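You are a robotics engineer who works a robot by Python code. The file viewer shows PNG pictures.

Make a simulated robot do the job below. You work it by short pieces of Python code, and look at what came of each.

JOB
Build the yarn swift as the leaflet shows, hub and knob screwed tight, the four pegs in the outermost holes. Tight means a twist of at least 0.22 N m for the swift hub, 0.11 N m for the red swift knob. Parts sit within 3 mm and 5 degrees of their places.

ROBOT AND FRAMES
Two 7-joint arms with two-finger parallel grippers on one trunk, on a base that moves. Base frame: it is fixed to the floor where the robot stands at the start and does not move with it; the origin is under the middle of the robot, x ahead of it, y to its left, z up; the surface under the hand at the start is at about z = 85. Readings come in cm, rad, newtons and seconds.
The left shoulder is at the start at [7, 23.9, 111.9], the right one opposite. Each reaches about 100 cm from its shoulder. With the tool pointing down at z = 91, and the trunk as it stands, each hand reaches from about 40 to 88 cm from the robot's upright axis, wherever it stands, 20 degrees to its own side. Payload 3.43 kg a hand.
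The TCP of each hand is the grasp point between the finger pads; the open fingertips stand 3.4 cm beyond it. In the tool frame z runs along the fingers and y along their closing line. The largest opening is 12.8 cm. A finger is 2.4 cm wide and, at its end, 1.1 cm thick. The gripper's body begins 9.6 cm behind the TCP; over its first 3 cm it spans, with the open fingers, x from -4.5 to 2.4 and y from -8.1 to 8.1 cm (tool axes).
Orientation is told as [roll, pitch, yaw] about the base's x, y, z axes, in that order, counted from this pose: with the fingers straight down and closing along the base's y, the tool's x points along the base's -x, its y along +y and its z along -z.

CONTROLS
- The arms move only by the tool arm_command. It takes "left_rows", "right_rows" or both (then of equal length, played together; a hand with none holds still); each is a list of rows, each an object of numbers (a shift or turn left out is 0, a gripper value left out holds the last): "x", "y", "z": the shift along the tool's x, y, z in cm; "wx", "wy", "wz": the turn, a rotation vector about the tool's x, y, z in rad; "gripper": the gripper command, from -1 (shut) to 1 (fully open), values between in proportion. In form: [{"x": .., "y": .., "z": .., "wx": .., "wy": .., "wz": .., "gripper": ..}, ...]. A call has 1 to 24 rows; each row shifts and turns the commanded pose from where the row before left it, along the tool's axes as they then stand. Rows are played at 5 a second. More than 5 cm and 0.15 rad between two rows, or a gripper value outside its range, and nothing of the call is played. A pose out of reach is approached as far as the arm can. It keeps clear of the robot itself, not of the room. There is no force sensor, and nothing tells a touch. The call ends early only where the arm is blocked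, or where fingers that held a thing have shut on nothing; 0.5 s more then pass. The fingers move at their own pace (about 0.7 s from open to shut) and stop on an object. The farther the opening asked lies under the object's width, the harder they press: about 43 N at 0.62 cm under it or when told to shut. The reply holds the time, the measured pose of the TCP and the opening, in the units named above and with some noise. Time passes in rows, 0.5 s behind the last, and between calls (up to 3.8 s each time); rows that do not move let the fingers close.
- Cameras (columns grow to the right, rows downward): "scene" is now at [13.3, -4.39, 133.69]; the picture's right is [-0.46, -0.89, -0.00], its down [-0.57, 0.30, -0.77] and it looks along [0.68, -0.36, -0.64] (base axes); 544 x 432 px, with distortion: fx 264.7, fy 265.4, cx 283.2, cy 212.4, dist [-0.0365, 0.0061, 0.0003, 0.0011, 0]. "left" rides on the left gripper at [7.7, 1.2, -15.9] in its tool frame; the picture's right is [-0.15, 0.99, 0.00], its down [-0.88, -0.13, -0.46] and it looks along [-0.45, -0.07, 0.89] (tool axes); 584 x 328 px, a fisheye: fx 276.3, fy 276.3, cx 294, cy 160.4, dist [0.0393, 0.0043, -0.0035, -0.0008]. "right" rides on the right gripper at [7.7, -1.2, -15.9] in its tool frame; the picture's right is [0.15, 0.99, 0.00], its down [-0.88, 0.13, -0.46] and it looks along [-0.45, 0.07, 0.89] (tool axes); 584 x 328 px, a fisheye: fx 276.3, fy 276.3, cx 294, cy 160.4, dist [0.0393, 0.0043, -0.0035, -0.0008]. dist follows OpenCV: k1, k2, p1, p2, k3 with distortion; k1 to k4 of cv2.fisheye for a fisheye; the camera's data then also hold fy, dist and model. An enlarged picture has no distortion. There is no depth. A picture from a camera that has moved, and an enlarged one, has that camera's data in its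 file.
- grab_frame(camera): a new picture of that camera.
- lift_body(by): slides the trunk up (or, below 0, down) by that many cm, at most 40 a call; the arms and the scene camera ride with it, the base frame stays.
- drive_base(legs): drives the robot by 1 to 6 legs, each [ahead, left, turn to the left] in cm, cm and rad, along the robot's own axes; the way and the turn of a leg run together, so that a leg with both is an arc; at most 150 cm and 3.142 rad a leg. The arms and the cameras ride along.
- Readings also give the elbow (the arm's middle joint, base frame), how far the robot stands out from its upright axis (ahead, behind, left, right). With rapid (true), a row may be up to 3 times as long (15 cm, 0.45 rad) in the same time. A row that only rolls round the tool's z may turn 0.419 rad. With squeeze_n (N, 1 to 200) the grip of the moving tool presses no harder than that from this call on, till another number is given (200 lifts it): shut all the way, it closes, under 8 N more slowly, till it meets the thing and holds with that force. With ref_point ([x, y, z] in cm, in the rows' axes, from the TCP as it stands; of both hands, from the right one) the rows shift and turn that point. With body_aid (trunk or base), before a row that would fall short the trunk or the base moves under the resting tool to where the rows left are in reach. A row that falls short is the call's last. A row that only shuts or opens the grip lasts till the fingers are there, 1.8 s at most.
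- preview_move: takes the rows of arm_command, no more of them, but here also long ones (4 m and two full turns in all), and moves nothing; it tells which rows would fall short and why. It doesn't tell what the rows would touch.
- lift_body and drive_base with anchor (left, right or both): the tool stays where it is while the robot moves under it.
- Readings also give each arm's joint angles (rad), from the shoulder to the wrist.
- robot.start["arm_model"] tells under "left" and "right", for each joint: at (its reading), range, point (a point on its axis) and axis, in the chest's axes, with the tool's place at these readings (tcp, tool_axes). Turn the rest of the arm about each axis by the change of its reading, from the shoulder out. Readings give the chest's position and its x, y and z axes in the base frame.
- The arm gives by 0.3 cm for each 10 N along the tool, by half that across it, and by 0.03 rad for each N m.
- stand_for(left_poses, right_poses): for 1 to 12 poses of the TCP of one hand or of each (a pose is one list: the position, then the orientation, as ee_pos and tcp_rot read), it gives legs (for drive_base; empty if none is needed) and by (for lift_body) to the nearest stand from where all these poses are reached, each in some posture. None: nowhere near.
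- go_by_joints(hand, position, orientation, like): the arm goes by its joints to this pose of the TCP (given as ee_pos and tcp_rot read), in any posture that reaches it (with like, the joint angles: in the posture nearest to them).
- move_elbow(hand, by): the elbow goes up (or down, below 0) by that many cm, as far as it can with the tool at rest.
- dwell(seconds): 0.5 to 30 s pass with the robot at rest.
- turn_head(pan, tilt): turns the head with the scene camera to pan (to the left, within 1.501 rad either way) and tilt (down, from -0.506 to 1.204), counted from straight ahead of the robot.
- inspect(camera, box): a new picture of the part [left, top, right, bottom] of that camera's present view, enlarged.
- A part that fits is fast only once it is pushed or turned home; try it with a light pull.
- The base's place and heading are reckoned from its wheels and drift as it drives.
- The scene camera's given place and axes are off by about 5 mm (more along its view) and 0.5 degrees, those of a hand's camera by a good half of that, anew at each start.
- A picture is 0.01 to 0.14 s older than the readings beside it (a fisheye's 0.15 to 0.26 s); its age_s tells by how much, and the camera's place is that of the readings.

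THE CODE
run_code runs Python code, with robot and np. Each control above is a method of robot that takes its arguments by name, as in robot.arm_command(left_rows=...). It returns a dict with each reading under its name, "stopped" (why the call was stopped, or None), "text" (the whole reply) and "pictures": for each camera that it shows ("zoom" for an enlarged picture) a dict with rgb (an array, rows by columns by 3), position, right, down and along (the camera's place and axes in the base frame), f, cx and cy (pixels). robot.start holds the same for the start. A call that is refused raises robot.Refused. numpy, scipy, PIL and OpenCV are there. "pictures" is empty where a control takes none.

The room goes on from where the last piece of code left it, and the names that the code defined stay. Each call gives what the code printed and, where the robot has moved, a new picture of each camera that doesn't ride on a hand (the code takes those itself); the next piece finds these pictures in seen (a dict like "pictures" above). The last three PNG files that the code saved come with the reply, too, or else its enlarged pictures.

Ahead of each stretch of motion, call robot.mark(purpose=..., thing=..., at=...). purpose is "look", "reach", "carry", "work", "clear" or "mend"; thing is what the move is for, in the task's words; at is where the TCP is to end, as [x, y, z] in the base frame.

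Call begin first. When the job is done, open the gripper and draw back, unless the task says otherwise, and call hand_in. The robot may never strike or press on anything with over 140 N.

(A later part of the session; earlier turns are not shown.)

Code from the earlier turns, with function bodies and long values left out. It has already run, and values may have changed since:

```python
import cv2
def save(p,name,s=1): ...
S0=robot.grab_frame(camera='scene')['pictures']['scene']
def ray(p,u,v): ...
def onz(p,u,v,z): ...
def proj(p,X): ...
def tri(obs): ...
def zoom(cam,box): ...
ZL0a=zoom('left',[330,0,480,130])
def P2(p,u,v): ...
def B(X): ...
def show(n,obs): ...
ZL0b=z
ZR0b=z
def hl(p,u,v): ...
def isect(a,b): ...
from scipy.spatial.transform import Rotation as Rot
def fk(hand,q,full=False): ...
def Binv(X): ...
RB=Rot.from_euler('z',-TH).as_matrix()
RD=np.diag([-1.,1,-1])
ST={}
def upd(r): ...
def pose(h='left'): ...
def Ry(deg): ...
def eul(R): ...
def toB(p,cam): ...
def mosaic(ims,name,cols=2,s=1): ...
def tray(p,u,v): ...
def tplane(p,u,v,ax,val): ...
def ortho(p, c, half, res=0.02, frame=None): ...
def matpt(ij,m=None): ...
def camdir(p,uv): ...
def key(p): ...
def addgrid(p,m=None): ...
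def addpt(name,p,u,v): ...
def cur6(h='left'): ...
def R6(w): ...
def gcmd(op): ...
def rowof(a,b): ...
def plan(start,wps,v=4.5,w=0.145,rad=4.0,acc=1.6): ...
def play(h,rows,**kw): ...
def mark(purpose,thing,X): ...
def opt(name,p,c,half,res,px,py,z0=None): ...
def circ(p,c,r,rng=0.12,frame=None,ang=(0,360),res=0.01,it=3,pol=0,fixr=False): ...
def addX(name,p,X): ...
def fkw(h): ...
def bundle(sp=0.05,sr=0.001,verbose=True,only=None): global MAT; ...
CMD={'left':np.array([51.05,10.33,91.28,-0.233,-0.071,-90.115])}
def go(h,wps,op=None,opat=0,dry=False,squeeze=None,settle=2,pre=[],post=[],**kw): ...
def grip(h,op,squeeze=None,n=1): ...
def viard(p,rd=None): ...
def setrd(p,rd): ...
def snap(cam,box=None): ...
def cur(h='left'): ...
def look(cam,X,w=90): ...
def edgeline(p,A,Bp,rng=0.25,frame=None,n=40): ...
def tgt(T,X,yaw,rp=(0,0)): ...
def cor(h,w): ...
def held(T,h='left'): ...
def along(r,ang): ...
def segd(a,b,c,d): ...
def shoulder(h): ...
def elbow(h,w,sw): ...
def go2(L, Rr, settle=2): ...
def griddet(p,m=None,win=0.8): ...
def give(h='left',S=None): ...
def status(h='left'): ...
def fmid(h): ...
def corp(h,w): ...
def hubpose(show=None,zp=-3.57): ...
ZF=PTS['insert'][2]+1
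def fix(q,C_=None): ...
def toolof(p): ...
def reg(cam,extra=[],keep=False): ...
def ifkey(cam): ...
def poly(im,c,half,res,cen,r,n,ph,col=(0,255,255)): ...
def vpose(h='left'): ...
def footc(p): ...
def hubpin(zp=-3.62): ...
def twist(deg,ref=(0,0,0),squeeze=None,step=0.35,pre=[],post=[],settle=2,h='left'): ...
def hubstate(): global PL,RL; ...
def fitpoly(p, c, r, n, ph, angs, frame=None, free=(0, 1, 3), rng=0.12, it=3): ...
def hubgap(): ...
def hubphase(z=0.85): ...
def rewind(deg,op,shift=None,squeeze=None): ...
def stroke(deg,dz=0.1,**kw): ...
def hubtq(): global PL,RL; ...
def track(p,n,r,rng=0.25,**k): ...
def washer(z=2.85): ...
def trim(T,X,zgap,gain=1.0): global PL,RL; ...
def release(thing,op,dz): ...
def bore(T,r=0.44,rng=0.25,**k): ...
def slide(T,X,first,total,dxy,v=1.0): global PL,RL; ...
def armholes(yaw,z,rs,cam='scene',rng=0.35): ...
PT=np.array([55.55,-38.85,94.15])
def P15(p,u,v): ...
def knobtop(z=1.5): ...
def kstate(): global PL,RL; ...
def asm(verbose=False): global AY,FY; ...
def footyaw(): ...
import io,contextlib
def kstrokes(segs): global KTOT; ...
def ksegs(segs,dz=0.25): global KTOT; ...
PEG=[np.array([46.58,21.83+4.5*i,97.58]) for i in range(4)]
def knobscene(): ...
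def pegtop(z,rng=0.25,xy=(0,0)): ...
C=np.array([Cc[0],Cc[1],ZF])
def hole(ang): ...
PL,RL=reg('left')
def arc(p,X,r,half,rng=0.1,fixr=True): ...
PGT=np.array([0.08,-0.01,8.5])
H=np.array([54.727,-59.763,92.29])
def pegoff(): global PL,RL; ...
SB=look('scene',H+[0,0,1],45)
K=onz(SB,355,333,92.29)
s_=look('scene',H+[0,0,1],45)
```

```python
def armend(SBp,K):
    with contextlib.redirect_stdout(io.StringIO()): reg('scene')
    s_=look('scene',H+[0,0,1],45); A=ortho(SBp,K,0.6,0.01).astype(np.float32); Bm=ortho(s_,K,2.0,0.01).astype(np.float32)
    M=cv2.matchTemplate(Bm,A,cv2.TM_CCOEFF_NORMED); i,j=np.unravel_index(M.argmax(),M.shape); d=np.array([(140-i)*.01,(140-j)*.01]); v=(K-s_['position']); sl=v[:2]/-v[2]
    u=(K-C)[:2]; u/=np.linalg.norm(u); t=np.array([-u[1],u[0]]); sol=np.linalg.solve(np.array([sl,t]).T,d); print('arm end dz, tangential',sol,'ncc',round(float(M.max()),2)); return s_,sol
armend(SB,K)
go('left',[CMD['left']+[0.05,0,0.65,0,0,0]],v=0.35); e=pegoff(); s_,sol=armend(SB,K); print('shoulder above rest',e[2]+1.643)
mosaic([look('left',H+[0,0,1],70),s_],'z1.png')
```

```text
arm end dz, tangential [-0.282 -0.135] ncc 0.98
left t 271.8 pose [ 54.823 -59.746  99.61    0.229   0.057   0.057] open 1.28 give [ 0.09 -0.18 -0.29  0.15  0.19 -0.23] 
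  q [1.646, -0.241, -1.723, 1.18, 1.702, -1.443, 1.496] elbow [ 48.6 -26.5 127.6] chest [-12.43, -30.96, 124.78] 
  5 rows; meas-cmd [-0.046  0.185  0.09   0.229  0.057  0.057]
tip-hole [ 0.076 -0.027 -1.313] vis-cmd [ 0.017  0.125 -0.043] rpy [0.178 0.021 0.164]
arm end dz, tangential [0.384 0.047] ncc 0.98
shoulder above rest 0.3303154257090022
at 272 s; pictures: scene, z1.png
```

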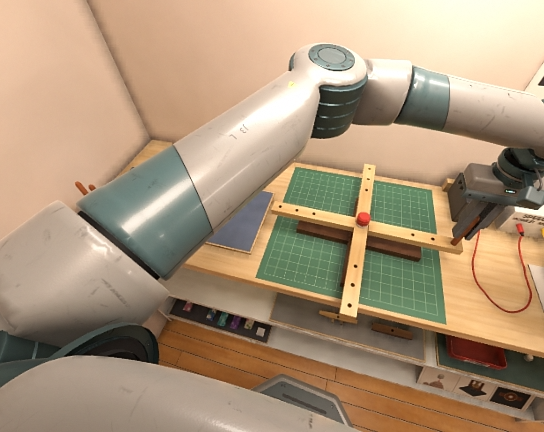

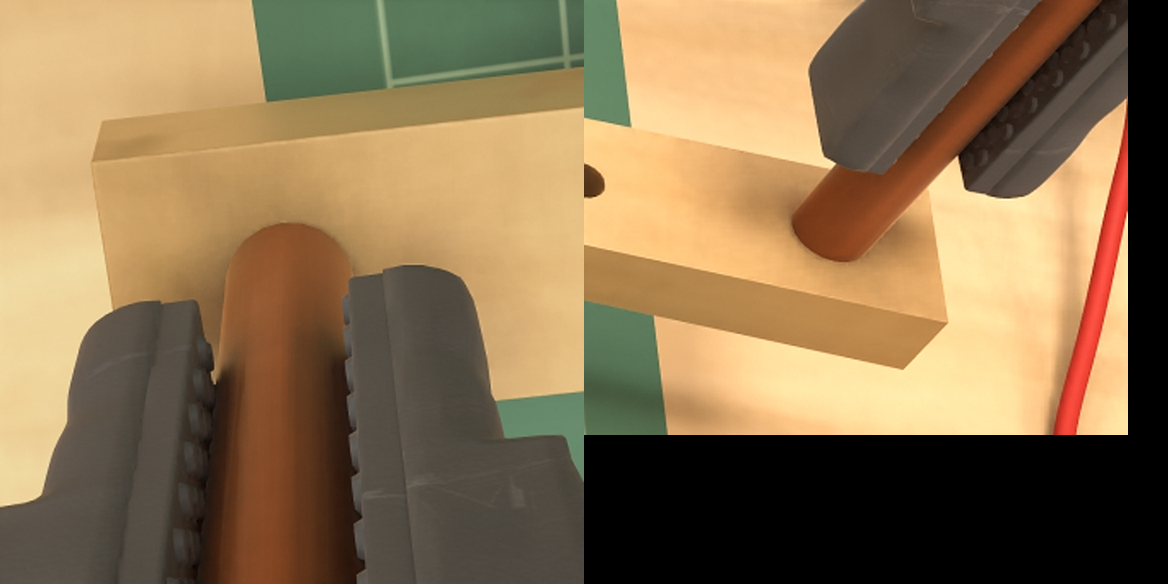

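```python
def letgo(name,e):
    c0=CMD['left'].copy(); w=c0+[0,0,-(e[2]+1.643)-0.04,0,0,0]; r0=rowof(c0,w); CMD['left']=w
    mark('clear',name,w+[0,0,7.8,0,0,0])
    go('left',[w+[0,0,7.8,0,0,0]],pre=[r0,{'x':0.0},{'gripper':gcmd(2.9)}],settle=0)
def fetch(i,name,via=[]):
    g=np.array([PEG[i][0]+0.38,PEG[i][1],102.3,0,0,0])
    mark('reach',name,[PEG[i][0],PEG[i][1],94.45])
    go('left',via+[g+[1,-8,3,0,0,0],g],settle=3,v=4.8)
    P,R=pose(); p,Y,I,q_=pegtop(P[2]-97.58)
    if q_>0.6 and np.hypot(Y[0],Y[1])<0.45:
        d=R@Y; c0=CMD['left'].copy()
        go('left',[c0+[d[0],d[1],-1.2,0,0,0],c0+[d[0],d[1],-7.85,0,0,0]],v=2.0,rad=0.6,post=[{'x':0.0},{'gripper':-1}],squeeze=40,settle=2)
        P,R=pose(); p,Y,I,q_=pegtop(P[2]-97.58)
    else: print('NOT GRIPPED')
    Cc=asm(); mosaic([snap('left',[225,70,365,210]),look('scene',[55,-39,93],240)],'z1.png',2,1.3)
    return Cc
letgo('first peg',e)
Cc=fetch(1,'second peg')
```

```text
left t 274.1 pose [ 54.879 -59.852 107.08   -0.344   0.      0.057] open 2.86 give [ 0.22 -0.35 -0.28  0.07  0.21 -0.17] 
  q [1.747, -0.23, -1.649, 1.18, 1.772, -1.52, 1.487] elbow [ 48.  -26.1 131.8] chest [-12.44, -30.97, 124.77] 
  8 rows; meas-cmd [ 0.01   0.079  0.13  -0.344  0.     0.057]
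left t 280.2 pose [ 46.683  26.306 102.28   -0.344   0.      0.057] open 2.86 give [ 0.48 -0.21  0.11  0.2   0.1  -0.08] 
  q [1.689, 1.639, -1.649, 1.847, 1.58, -1.609, 0.295] elbow [ 13.3  32.6 124.6] chest [-12.51, -30.58, 124.69] 
  22 rows; meas-cmd [-0.277 -0.024 -0.02  -0.344  0.     0.057]
peg top in tool [-0.037  0.137  4.7  ] 0.45 1.0
left t 282.8 pose [46.582 26.415 94.49  -0.401  0.057  0.229] open 1.27 give [ 0.28 -0.3  -0.02  0.09  0.19  0.11] 
  q [1.559, 1.625, -1.738, 1.826, 1.531, -1.395, 0.29] elbow [ 13.7  33.  124.4] chest [-12.51, -30.58, 124.69] 
  10 rows; meas-cmd [-0.414 -0.024  0.04  -0.401  0.057  0.229]
peg top in tool [-0.096 -0.015 -3.09 ] 0.454 0.65
arms yaw -2.15 centre [ 55.504 -38.858  92.28 ] span 24.0 foot yaw -2.31
at 283 s; pictures: scene, z1.png
```

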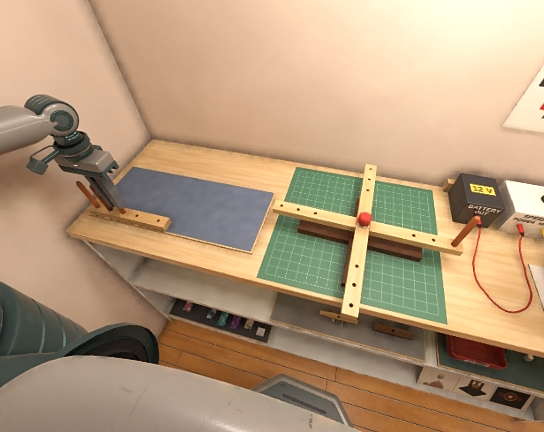

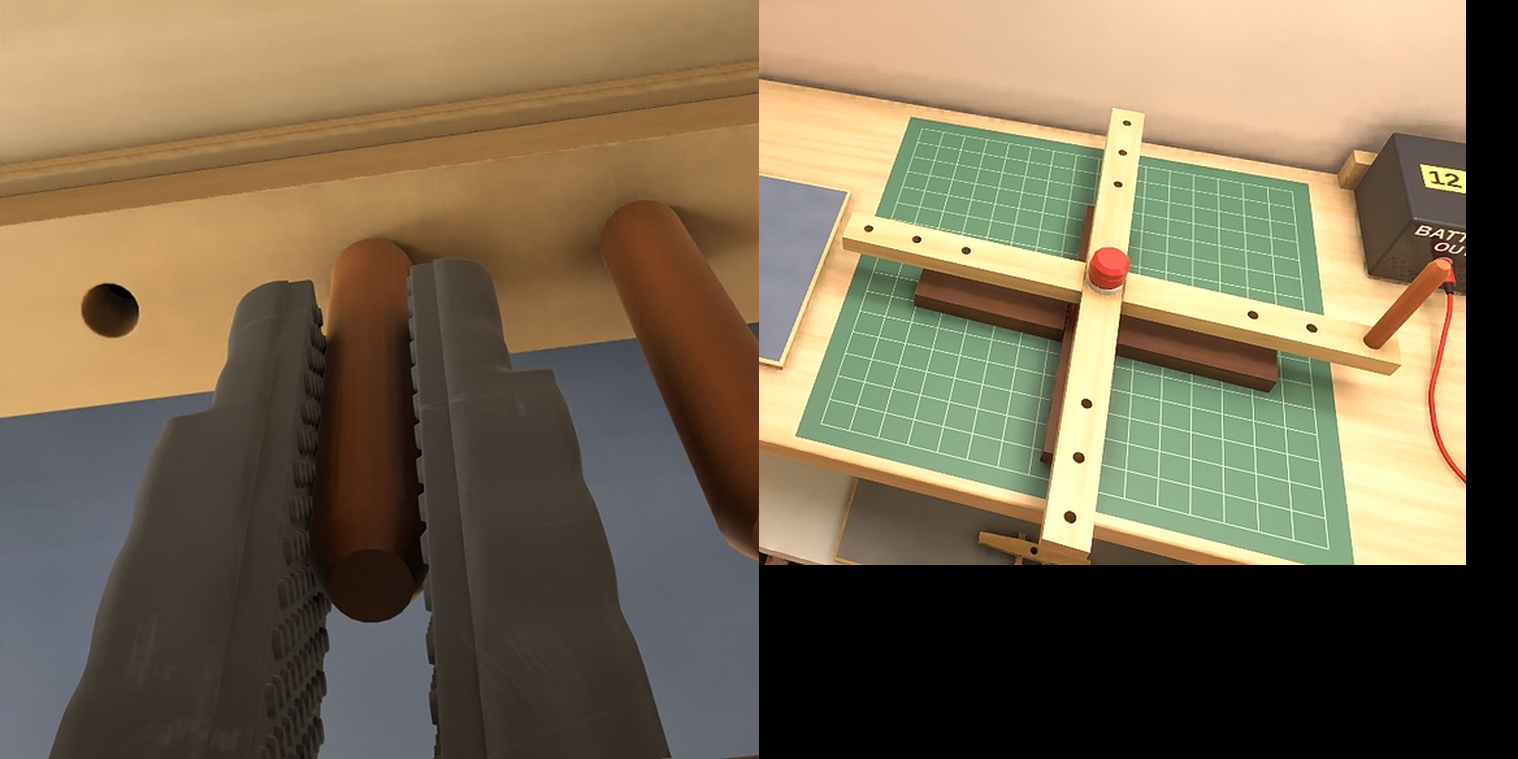

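```python
def rdp(pos,rot): return (RB@np.array(pos),RB@Rot.from_euler('xyz',rot).as_matrix()@RD)
a=setrd(toB(ZL0b,'left'),rdp([69.24,-7.97,106.79],[0.002,0.002,0.003])); b=setrd(toB(ZR0b,'right'),rdp([39.55,-45.88,115.92],[0.0015,0.002,0.0]))
def hl2(p,u,v):
    o,d=ray(p,u,v); return o[:2],d[:2]/np.linalg.norm(d[:2])
print('corner (start frame)',isect(hl2(*P2(a,484,609)),hl2(*P2(b,500,640))),'bench corner',onz(*P2(a,450,635),84.7))
za=setrd(toB(ZL0a,'left'),rdp([69.24,-7.97,106.79],[0.002,0.002,0.003])); print('knob in start frame',onz(za,596/2,813/2,87.72),'now [62.0 36.2]')
SW=snap('scene'); pz=snap('scene',[480,100,544,151]); save(pz,'z1.png')
print('poster',tri([(toB(S0,'scene'),509,110.7),(SW,502.5,127)]))
C=np.array([Cc[0],Cc[1],ZF]); H=hole(0); print(H)
```

```text
corner (start frame) [83.317 44.025] bench corner [82.543 42.331 84.7  ]
knob in start frame [61.45  36.742 87.72 ] now [62.0 36.2]
poster (array([ 84.453, -69.117, 106.716]), [0.35, 0.35])
[ 76.44  -39.573  92.28 ]
at 283 s; pictures: z1.png
```

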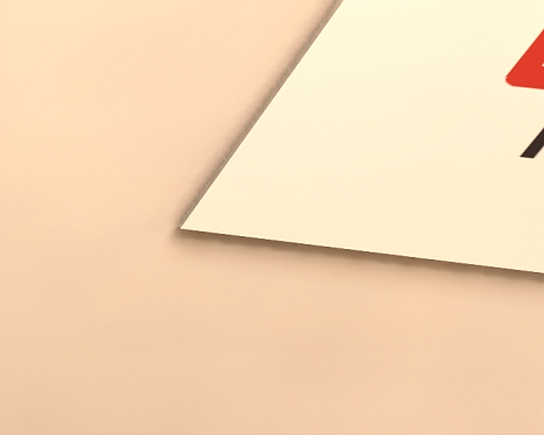

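```python
def pegtip():
    global PGT
    p,Y,I,q_=pegtop(-3.15,xy=(0,0)); r_=circ(p,Y,0.45,rng=0.03,frame=toolof(p))[1]
    zt=PZ-97.58; pl=look('left',held([0,0,7.5]),70); fr=toolof(pl)
    a=circ(pl,[Y[0]-0.03,0,zt+10.02],0.7,rng=0.14,ang=(-60,78),fixr=True,frame=fr); Xs=fr[0]+fr[1]@a[0]
    with contextlib.redirect_stdout(io.StringIO()): reg('scene')
    s_=look('scene',Xs-[0,0,1.3],45); b=arc(s_,Xs,0.7,80,0.2); X,e=tri([(pl,*proj(pl,Xs)[0]),(s_,*proj(s_,b[0])[0])]); T=fr[1].T@(X-fr[0])
    print('shoulder: hand',a[0],a[2],'stereo',T,e,b[2]); PGT=a[0]+[0,0,1.643]
    mosaic([pl,s_],'z1.png'); return a[0],T
PZ=pose()[0][2]
w=np.array([H[0]-0.1+0.1,H[1]-0.06,101.7,0,0,0]); c0=CMD['left'].copy()
wps=[c0+[0,0,6,0,0,0],w+[-2.5,9,3.5,0,0,0],w+[0,0,2,0,0,0],w]
kw=dict(rad=[2.5,4,1.0,0],v=[2.5,4.8,3,2])
go('left',wps,dry=True,**kw)
mark('carry','second peg',[H[0],H[1],99.1])
go('left',wps,settle=3,**kw); print(ST['stands out'])
PL,RL=reg('left'); a,T=pegtip(); e=pegoff()
```

```text
21 every row is in reach
left t 288.6 pose [ 76.349 -39.426 101.42   -0.115   0.115   0.229] open 1.27 give [ 0.38 -0.24 -0.47  0.13  0.29 -0.08] 
  q [1.602, 0.03, -1.625, 0.82, 1.63, -1.548, 0.878] elbow [ 52.  -15.3 125.9] chest [-12.55, -30.96, 124.71] 
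  24 rows; meas-cmd [-0.092  0.207 -0.28  -0.115  0.115  0.229]
[81.9, 29.9, 30.2, 72.3]
reg left n=85 rms=0.33 tool [ 76.28  -39.464 101.463] [-0.087  0.108  0.222] vis-rd [-0.069 -0.038  0.043]
peg top in tool [-0.064 -0.007 -3.15 ] 0.451 0.55
shoulder: hand [-0.094 -0.014  6.93 ] 0.93 stereo [-0.048 -0.007  6.79 ] [0.0, 0.0] 0.78
tip-hole [-0.082  0.083  0.61 ] vis-cmd [-0.161  0.169 -0.237] rpy [-0.087  0.107  0.222]
at 289 s; pictures: scene, z1.png
```

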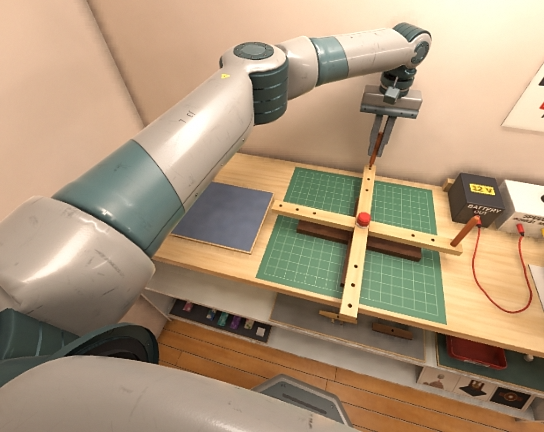

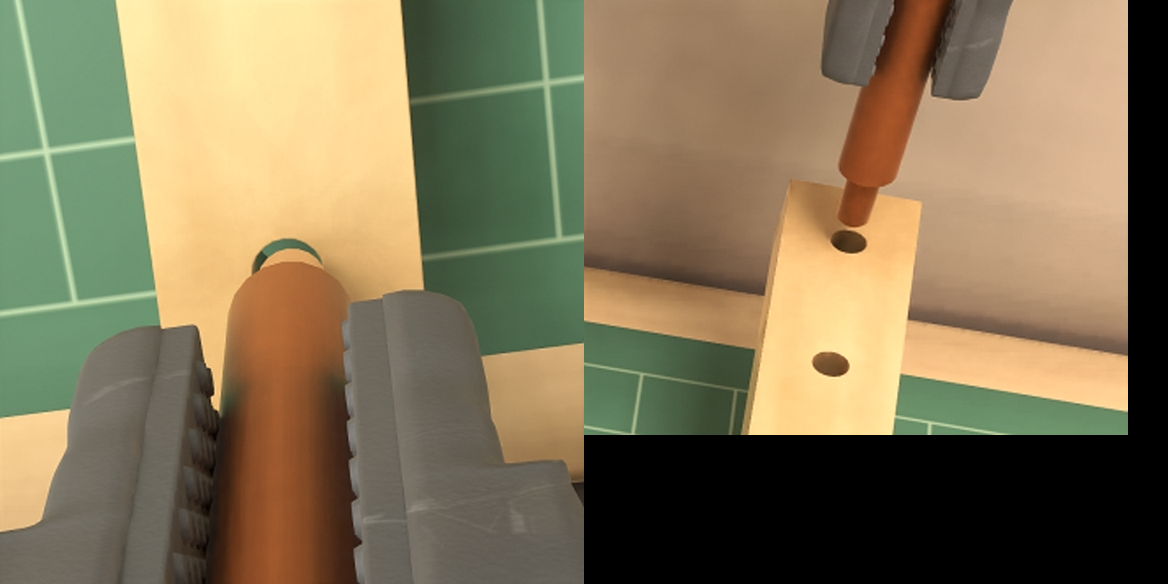

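```python
PGT=(a+T)/2+[0,0,1.643]
def holefix(half=40):
    global H
    pl=look('left',H,70); s_=look('scene',H+[0,0,1],45); a=circ(pl,H,0.437,rng=0.07,ang=(180-half,180+half),fixr=True,pol=1); b=circ(s_,H,0.43,rng=0.12,pol=1,ang=(40,320))
    X,e=tri([(pl,*proj(pl,a[0])[0]),(s_,*proj(s_,b[0])[0])]); print('hole',a[:3],b[:3],X,e); return X,s_
X,SB=holefix(); 
if np.linalg.norm(X-H)<0.2: H=X
u=(H-C)[:2]; u/=np.linalg.norm(u); K=H+np.r_[2*u+1.6*np.array([u[1],-u[0]]),0]
e=pegoff()
go('left',[CMD['left']+[-e[0]*.8,-e[1]*.8,0.2-e[2],0,0,0]],v=0.5); e=pegoff()
mosaic([look('left',H+[0,0,1],70),look('scene',H+[0,0,1],45)],'z1.png')
```

```text
hole (array([ 76.497, -39.559,  92.28 ]), 0.437, 1.0) (array([ 76.454, -39.573,  92.28 ]), np.float64(0.425), 0.94) [ 76.509 -39.571  92.236] [0.01, 0.01]
tip-hole [-0.174  0.084  0.724] vis-cmd [-0.161  0.169 -0.237] rpy [-0.087  0.107  0.222]
left t 289.5 pose [ 76.35  -39.48  101.01   -0.115   0.115   0.229] open 1.27 give [ 0.34 -0.15 -0.27  0.04  0.14  0.04] 
  q [1.593, 0.023, -1.625, 0.808, 1.625, -1.545, 0.871] elbow [ 51.6 -15.5 125.6] chest [-12.54, -30.97, 124.71] 
  4 rows; meas-cmd [-0.23   0.22  -0.166 -0.115  0.115  0.229]
tip-hole [-0.101  0.07   0.281] vis-cmd [-0.221  0.226 -0.155] rpy [-0.107  0.146  0.157]
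at 290 s; pictures: scene, z1.png
```

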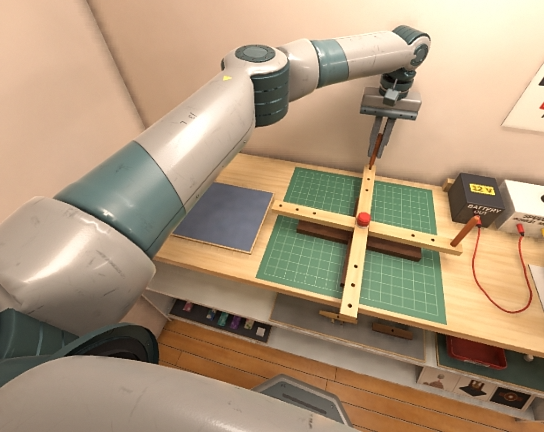

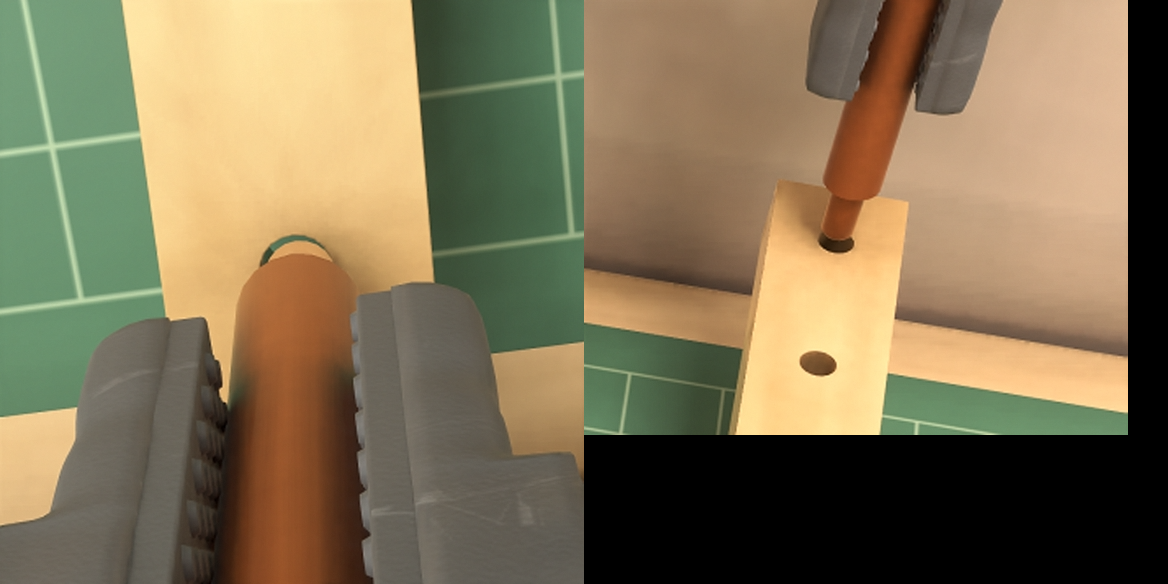

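```python
def seat(name,e,gain=1.2):
    c0=CMD['left'].copy(); d=np.array([-e[0]*gain,-e[1]*gain,0,0,0,0])
    go('left',[c0+d+[0,0,-max(e[2]-0.15,0.03),0,0,0],c0+d+[0,0,-e[2]-0.8,0,0,0]],v=0.35,rad=0.05); e=pegoff(); s_,sol=armend(SB,K)
    if sol[0]<-0.15 or e[2]>-0.5:
        print('NOT IN'); mosaic([look('left',H+[0,0,1],70),s_],'z1.png'); return e,False
    mark('work',name,[H[0],H[1],99.1])
    go('left',[CMD['left']+[-e[0]*.5+0.04,-e[1]*.5,-e[2]-1.643-0.27,0,0,0]],v=0.35); e=pegoff(); s1,sol=armend(SB,K); print('pressed: shoulder',e[2]+1.643,'arm',sol[0]*21/23)
    go('left',[CMD['left']+[-0.04,0,0.6,0,0,0]],v=0.35); e=pegoff(); s2,sol=armend(SB,K); print('pulled: shoulder',e[2]+1.643,'arm',sol[0]*21/23)
    mosaic([look('left',H+[0,0,1],70),s1,s2],'z1.png',3); return e,True
e,ok=seat('second peg',e)
```

```text
left t 290.8 pose [ 76.578 -39.557 100.2    -0.115   0.115   0.229] open 1.27 give [ 0.34 -0.18 -0.22  0.14  0.25 -0.  ] 
  q [1.58, 0.017, -1.625, 0.792, 1.616, -1.534, 0.862] elbow [ 51.9 -16.1 125. ] chest [-12.55, -30.96, 124.71] 
  6 rows; meas-cmd [-0.123  0.228  0.106 -0.115  0.115  0.229]
tip-hole [ 0.075  0.011 -0.704] vis-cmd [-0.169  0.252 -0.059] rpy [-0.116  0.129  0.203]
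arm end dz, tangential [-0.578  0.017] ncc 0.97
NOT IN
at 291 s; pictures: scene, z1.png
```

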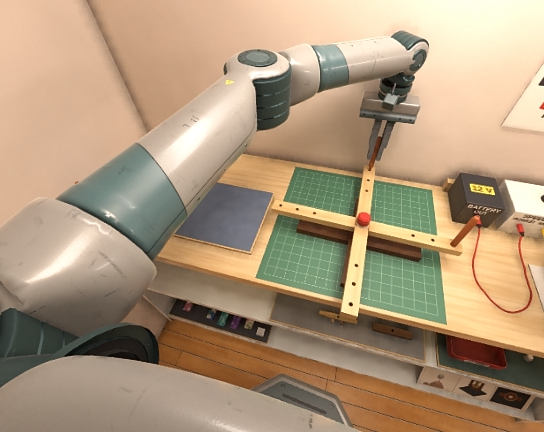

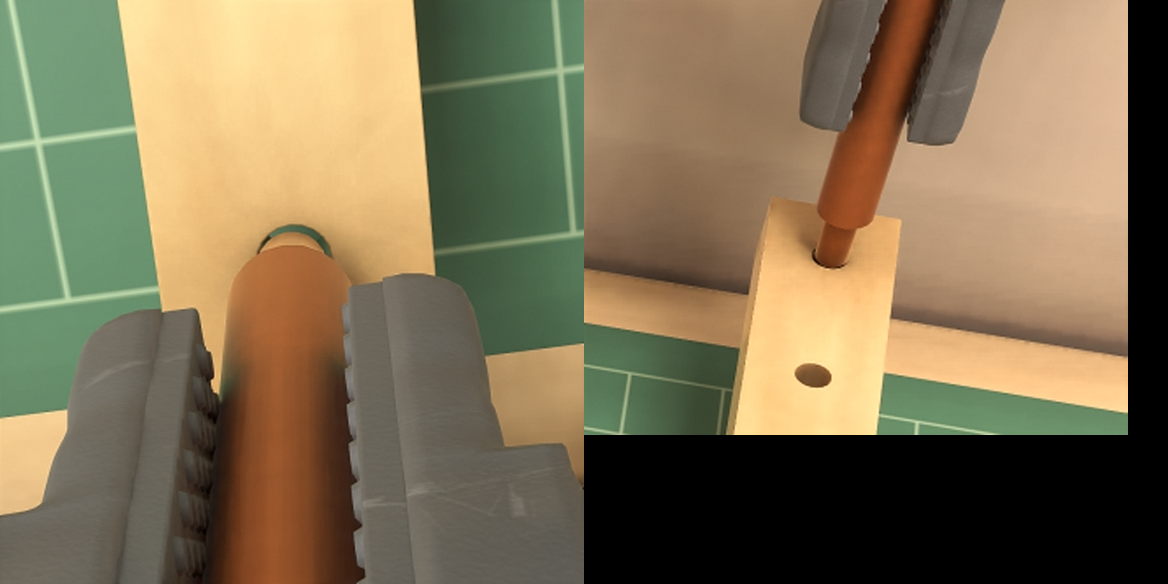

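```python
mark('mend','second peg',[H[0],H[1],100.1])
go('left',[CMD['left']+[-0.1,0,0,0,0,0]],v=0.05,settle=3); e=pegoff(); s_,sol=armend(SB,K)
mosaic([look('left',H+[0,0,1],70),s_],'z1.png')
```

```text
left t 292.1 pose [ 76.529 -39.621 100.11   -0.115   0.115   0.229] open 1.27 give [ 0.41 -0.21 -0.29  0.22  0.29 -0.  ] 
  q [1.58, 0.021, -1.625, 0.803, 1.616, -1.532, 0.869] elbow [ 52.  -15.9 124.6] chest [-12.54, -30.96, 124.71] 
  6 rows; meas-cmd [-0.072  0.163  0.016 -0.115  0.115  0.229]
tip-hole [-0.014  0.001 -0.771] vis-cmd [-0.16   0.24  -0.126] rpy [-0.104  0.116  0.188]
arm end dz, tangential [ 0.001 -0.01 ] ncc 0.85
at 292 s; pictures: scene, z1.png
```

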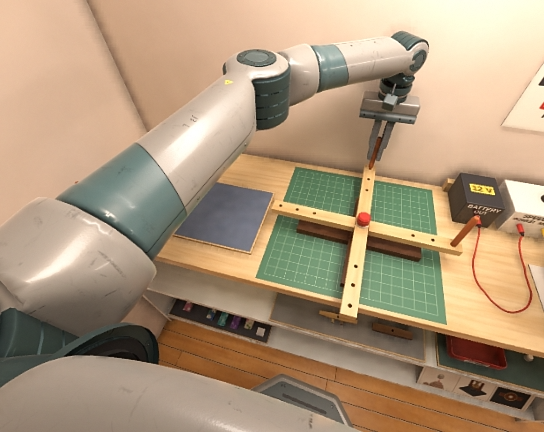

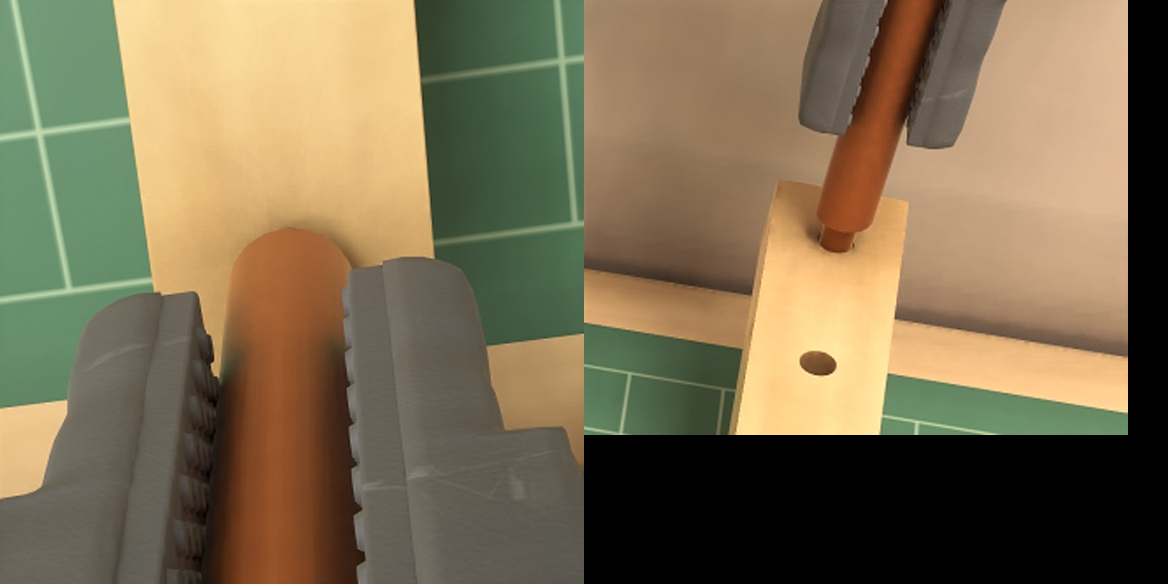

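```python
def home(name,e,Kk,f,da=0.02):
    mark('work',name,[H[0],H[1],99.1])
    go('left',[CMD['left']+[-e[0]*.5+da,-e[1]*.5,-e[2]-1.643-0.3,0,0,0]],v=0.35); e=pegoff(); s1,sol=armend(SB,Kk); print('pressed: shoulder',round(e[2]+1.643,3),'arm',round(sol[0]*f,3))
    go('left',[CMD['left']+[-da,0,0.62,0,0,0]],v=0.35); e=pegoff(); s2,sol=armend(SB,Kk); print('pulled: shoulder',round(e[2]+1.643,3),'arm',round(sol[0]*f,3))
    mosaic([look('left',H+[0,0,1],70),s1,s2],'z1.png',3); return e
K2=H-np.r_[4.5*u,0]
e=home('second peg',e,K2,21/16.5)
```

```text
left t 293.4 pose [ 76.426 -39.632  98.94   -0.115   0.115   0.229] open 1.27 give [ 0.35 -0.28 -0.17  0.1   0.24  0.14] 
  q [1.562, 0.021, -1.627, 0.803, 1.604, -1.52, 0.867] elbow [ 51.9 -15.7 124.1] chest [-12.54, -30.96, 124.71] 
  6 rows; meas-cmd [-0.202  0.153  0.018 -0.115  0.115  0.229]
tip-hole [-0.02   0.009 -1.88 ] vis-cmd [-0.202  0.245 -0.063] rpy [-0.078  0.053  0.156]
arm end dz, tangential [-0.205  0.017] ncc 0.99
pressed: shoulder -0.237 arm -0.261
left t 294.3 pose [ 76.447 -39.58   99.39   -0.115   0.115   0.229] open 1.27 give [ 0.4  -0.25 -0.35  0.15  0.19  0.07] 
  q [1.569, 0.023, -1.621, 0.806, 1.606, -1.529, 0.869] elbow [ 51.6 -15.8 124.5] chest [-12.55, -30.96, 124.71] 
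  4 rows; meas-cmd [-0.161  0.205 -0.152 -0.115  0.115  0.229]
tip-hole [-0.021  0.077 -1.452] vis-cmd [-0.178  0.317 -0.255] rpy [-0.103  0.09   0.173]
arm end dz, tangential [-0.01   0.038] ncc 1.0
pulled: shoulder 0.191 arm -0.013
at 294 s; pictures: scene, z1.png
```

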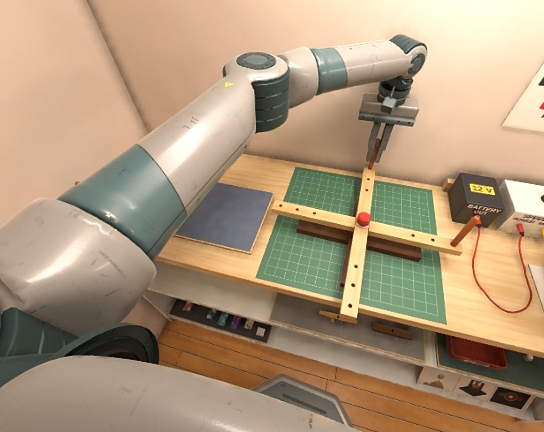

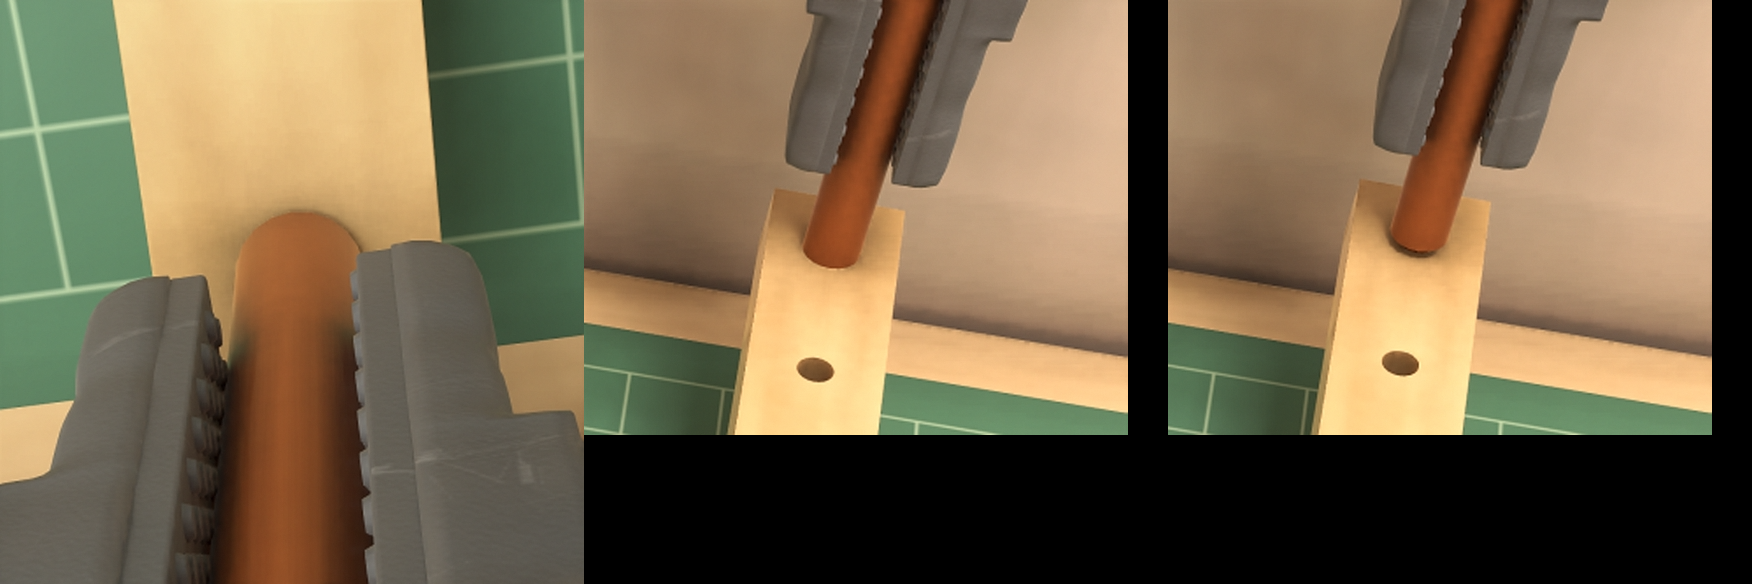

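```python
mark('mend','second peg',[H[0],H[1],101.1])
go('left',[CMD['left']+[0,0,2.1,0,0,0],CMD['left']+[0,0,1.55,0,0,0]],v=[0.7,0.3],rad=0); e=pegoff()
reg('scene'); X,SB=holefix(30); print(X-H)
mosaic([look('left',H+[0,0,1],70),SB],'z1.png')
```

```text
left t 296.0 pose [ 76.38  -39.424 101.11   -0.115   0.115   0.229] open 1.27 give [ 0.24 -0.11 -0.31  0.14  0.32  0.02] 
  q [1.588, 0.023, -1.606, 0.805, 1.607, -1.552, 0.869] elbow [ 51.6 -16.  125.3] chest [-12.54, -30.96, 124.71] 
  8 rows; meas-cmd [-0.228  0.361  0.018 -0.115  0.115  0.229]
tip-hole [0.011 0.056 0.312] vis-cmd [-0.144  0.297 -0.041] rpy [-0.111  0.099  0.179]
reg scene n=169 rms=0.15 [-0.021 -0.002  0.009]
hole (array([ 76.501, -39.5  ,  92.236]), 0.437, 1.0) (array([ 76.515, -39.514,  92.236]), np.float64(0.429), 0.96) [ 76.495 -39.506  92.253] [0.01, 0.01]
[-0.014  0.065  0.017]
at 296 s; pictures: scene, z1.png
```

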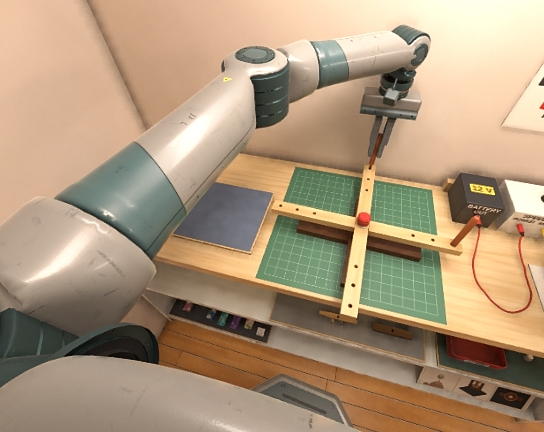

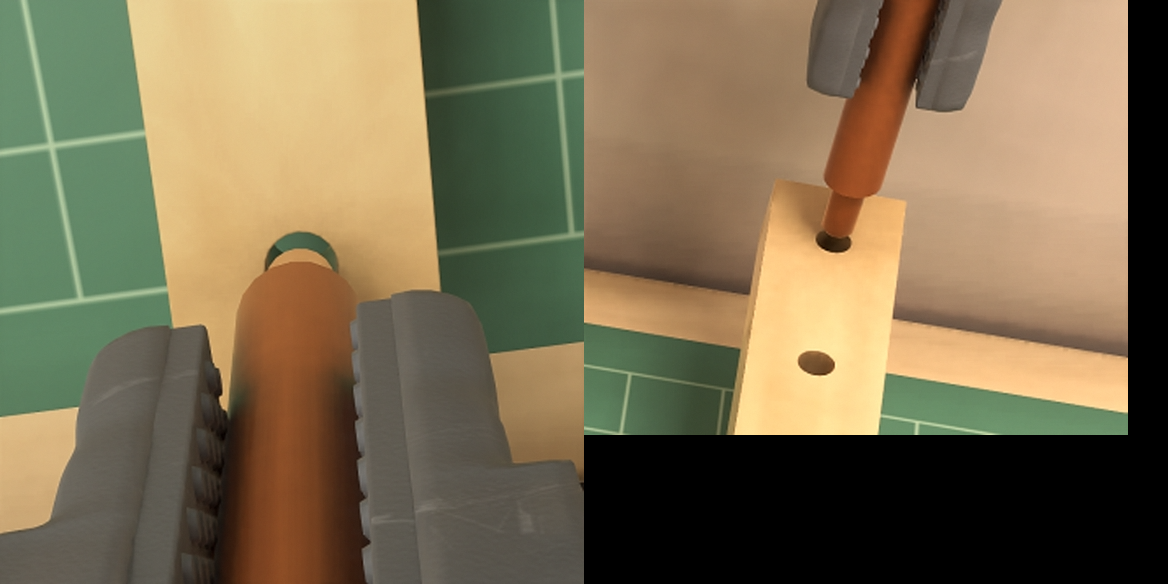

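```python
H=X; e=pegoff()
go('left',[CMD['left']+[-0.01,0,-e[2]-1.2,0,0,0]],v=0.35); e=pegoff(); s_,sol=armend(SB,K2)
if sol[0]>-0.12:
    mark('work','second peg',[H[0],H[1],98.7])
    go('left',[CMD['left']+[-e[0]*.5+0.03,-e[1]*.5,-e[2]-1.643-0.7,0,0,0]],v=0.3); e=pegoff(); s1,sol=armend(SB,K2); print('pressed: shoulder',round(e[2]+1.643,3),'arm',round(sol[0]*21/16.5,3))
    SN=look('scene',[41.3,-38.2,86],50); SK=look('scene',[PT[0],PT[1],93],60); knobscene()
    mosaic([s1,SK,SN],'z1.png',3)
```

```text
tip-hole [ 0.026 -0.009  0.295] vis-cmd [-0.144  0.297 -0.041] rpy [-0.111  0.098  0.179]
left t 297.5 pose [ 76.423 -39.601  99.48   -0.115   0.115   0.229] open 1.27 give [ 0.31 -0.22 -0.4   0.24  0.35  0.1 ] 
  q [1.566, 0.023, -1.607, 0.806, 1.593, -1.534, 0.869] elbow [ 51.6 -15.7 124.3] chest [-12.54, -30.96, 124.71] 
  7 rows; meas-cmd [-0.175  0.184 -0.117 -0.115  0.115  0.229]
tip-hole [-0.022 -0.016 -1.293] vis-cmd [-0.177  0.29  -0.134] rpy [-0.108  0.129  0.179]
arm end dz, tangential [-0.017 -0.013] ncc 0.99
left t 299.1 pose [ 76.502 -39.633  98.34   -0.115   0.229   0.229] open 1.27 give [ 0.36 -0.23 -0.4   0.14  0.28 -0.06] 
  q [1.55, 0.017, -1.609, 0.792, 1.585, -1.525, 0.864] elbow [ 51.5 -16.  123.7] chest [-12.56, -30.96, 124.71] 
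  6 rows; meas-cmd [-0.137  0.144 -0.207 -0.115  0.229  0.229]
tip-hole [ 0.033  0.017 -2.369] vis-cmd [-0.159  0.314 -0.16 ] rpy [-0.103  0.162  0.185]
arm end dz, tangential [-0.497 -0.01 ] ncc 0.98
pressed: shoulder -0.726 arm -0.633
reg scene n=168 rms=0.15 [-0.028  0.004  0.002]
scene knob [ 55.524 -38.815  95.45    1.388   1.2  ] 0.78
at 299 s; pictures: scene, z1.png
```

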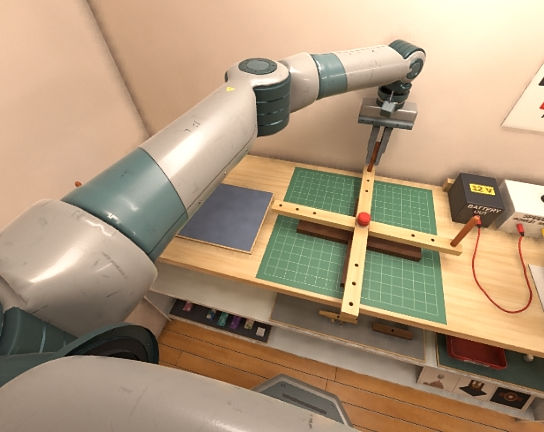

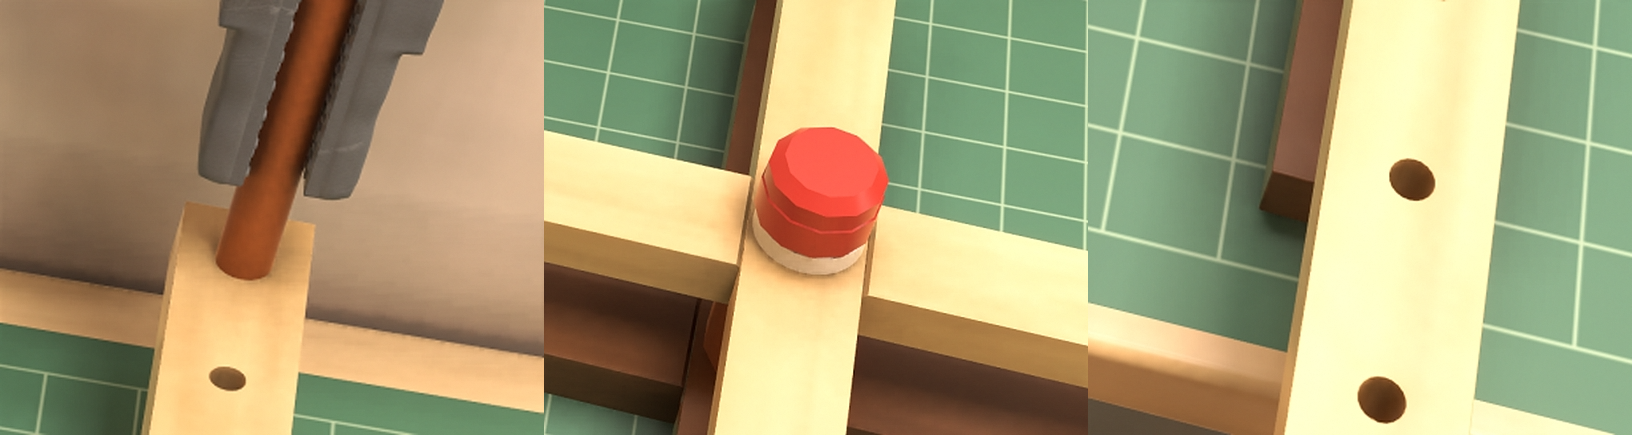

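```python
for k in range(4):
    with contextlib.redirect_stdout(io.StringIO()): go('left',[CMD['left']+[0.02,0,-0.25,0,0,0]],v=0.25)
    e=pegoff(); s1,sol=armend(SB,K2); x=knobscene(); f=(PL-CMD['left'][:3])[2]+0.13
    print('  shoulder',round(e[2]+1.643,3),'force N',round(f/0.03,1))
    if f>0.15 or abs(x[0]-55.524)>0.06: break
SN2=look('scene',[41.3,-38.2,86],50); SK=look('scene',[PT[0],PT[1],93],60); mosaic([s1,SK,SN2],'z1.png',3)
```

```text
tip-hole [ 0.03  -0.017 -2.55 ] vis-cmd [-0.176  0.28  -0.09 ] rpy [-0.105  0.192  0.176]
arm end dz, tangential [-0.658  0.004] ncc 0.98
reg scene n=168 rms=0.15 [-0.018  0.007 -0.001]
scene knob [ 55.527 -38.816  95.45    1.782   1.2  ] 0.82
  shoulder -0.907 force N 1.3
tip-hole [ 0.025 -0.071 -2.794] vis-cmd [-0.196  0.224 -0.084] rpy [-0.089  0.231  0.186]
arm end dz, tangential [-0.807 -0.05 ] ncc 0.97
reg scene n=166 rms=0.15 [-0.022  0.004  0.001]
scene knob [ 55.527 -38.816  95.45    1.736   1.2  ] 0.8
  shoulder -1.151 force N 1.5
tip-hole [ 0.017 -0.083 -2.968] vis-cmd [-0.224  0.211 -0.009] rpy [-0.078  0.231  0.176]
arm end dz, tangential [-0.959 -0.024] ncc 0.96
reg scene n=168 rms=0.15 [-0.014  0.005 -0.002]
scene knob [ 55.53  -38.816  95.45    1.908   1.2  ] 0.76
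  shoulder -1.325 force N 4.0
tip-hole [ 0.011 -0.034 -3.09 ] vis-cmd [-0.21   0.263  0.119] rpy [-0.105  0.501  0.159]
arm end dz, tangential [-1.029 -0.015] ncc 0.95
reg scene n=168 rms=0.15 [-0.015  0.008 -0.001]
scene knob [ 55.533 -38.816  95.45    1.706   1.2  ] 0.79
  shoulder -1.447 force N 8.3
at 303 s; pictures: scene, z1.png
```

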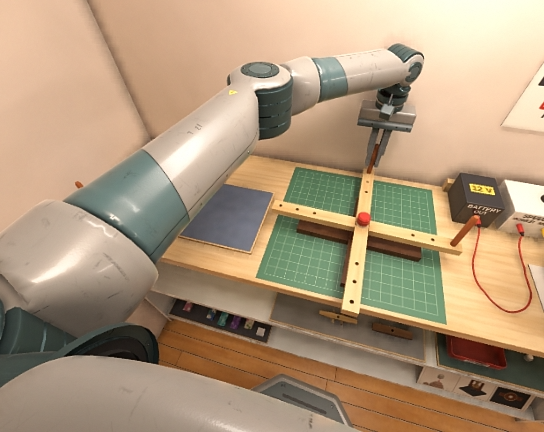

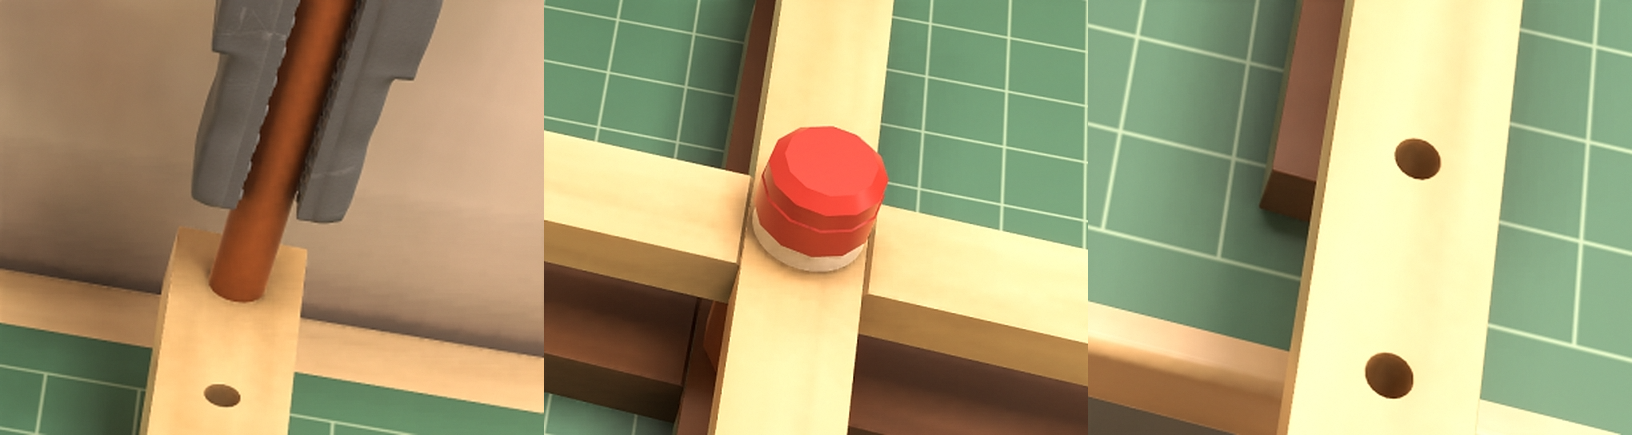

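```python
go('left',[CMD['left']+[-0.08,0,1.447+0.119+0.25+0.3,0,0,0]],v=0.4); e=pegoff(); s2,sol=armend(SB,K2); print('pulled: shoulder',round(e[2]+1.643,3),'arm',round(sol[0]*1.25,3))
knobscene(); mosaic([look('left',H+[0,0,1],70),s2,look('scene',[PT[0],PT[1],93],60)],'z1.png',3)
```

```text
left t 304.6 pose [ 76.561 -39.694  99.52   -0.172   0.115   0.172] open 1.27 give [ 0.22 -0.26 -0.45  0.08  0.28 -0.02] 
  q [1.578, 0.014, -1.637, 0.787, 1.623, -1.524, 0.859] elbow [ 51.6 -16.1 124.9] chest [-12.49, -30.98, 124.69] 
  8 rows; meas-cmd [-0.078  0.083 -0.143 -0.172  0.115  0.172]
tip-hole [ 0.126 -0.068 -1.293] vis-cmd [-0.071  0.225 -0.2  ] rpy [-0.071  0.123  0.181]
arm end dz, tangential [ 0.348 -0.074] ncc 0.99
pulled: shoulder 0.35 arm 0.435
reg scene n=165 rms=0.15 [-0.021 -0.002 -0.015]
scene knob [ 55.526 -38.816  95.45    1.808   1.2  ] 0.74
at 305 s; pictures: scene, z1.png
```

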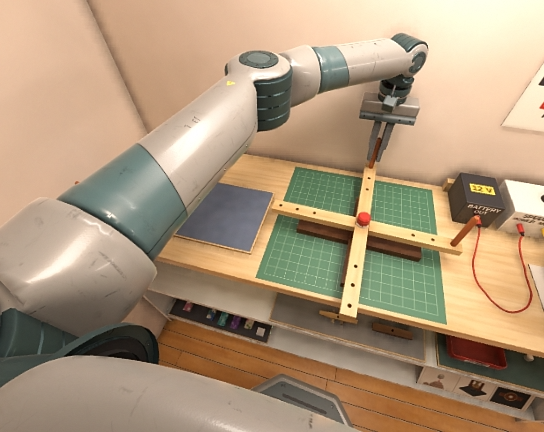

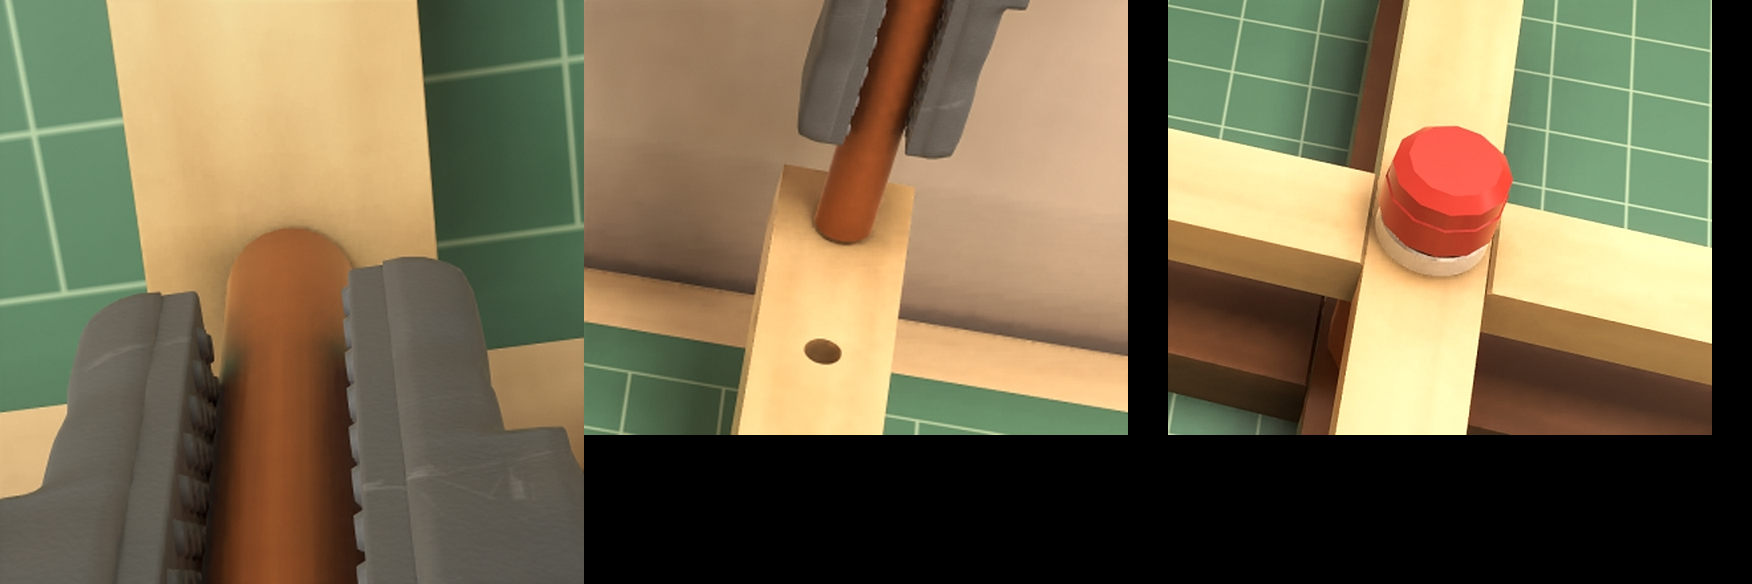

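```python
go('left',[CMD['left']+[-0.14,0,0,0,0,0]],v=0.05,settle=3); e=pegoff(); s2,sol=armend(SB,K2); print('pulled: shoulder',round(e[2]+1.643,3),'arm',round(sol[0]*1.25,3))
mosaic([look('left',H+[0,0,1],70),s2],'z1.png',3)
```

```text
left t 305.9 pose [ 76.497 -39.57   99.54   -0.172   0.057   0.172] open 1.27 give [ 0.35 -0.19 -0.51  0.09  0.39  0.04] 
  q [1.58, 0.024, -1.637, 0.812, 1.621, -1.522, 0.873] elbow [ 51.8 -15.8 125.2] chest [-12.46, -30.99, 124.69] 
  6 rows; meas-cmd [-0.002  0.207 -0.123 -0.172  0.057  0.172]
tip-hole [ 0.006 -0.022 -1.159] vis-cmd [-0.069  0.277 -0.066] rpy [-0.117  0.002  0.185]
arm end dz, tangential [ 0.036 -0.004] ncc 0.99
pulled: shoulder 0.484 arm 0.045
at 306 s; pictures: scene, z1.png
```

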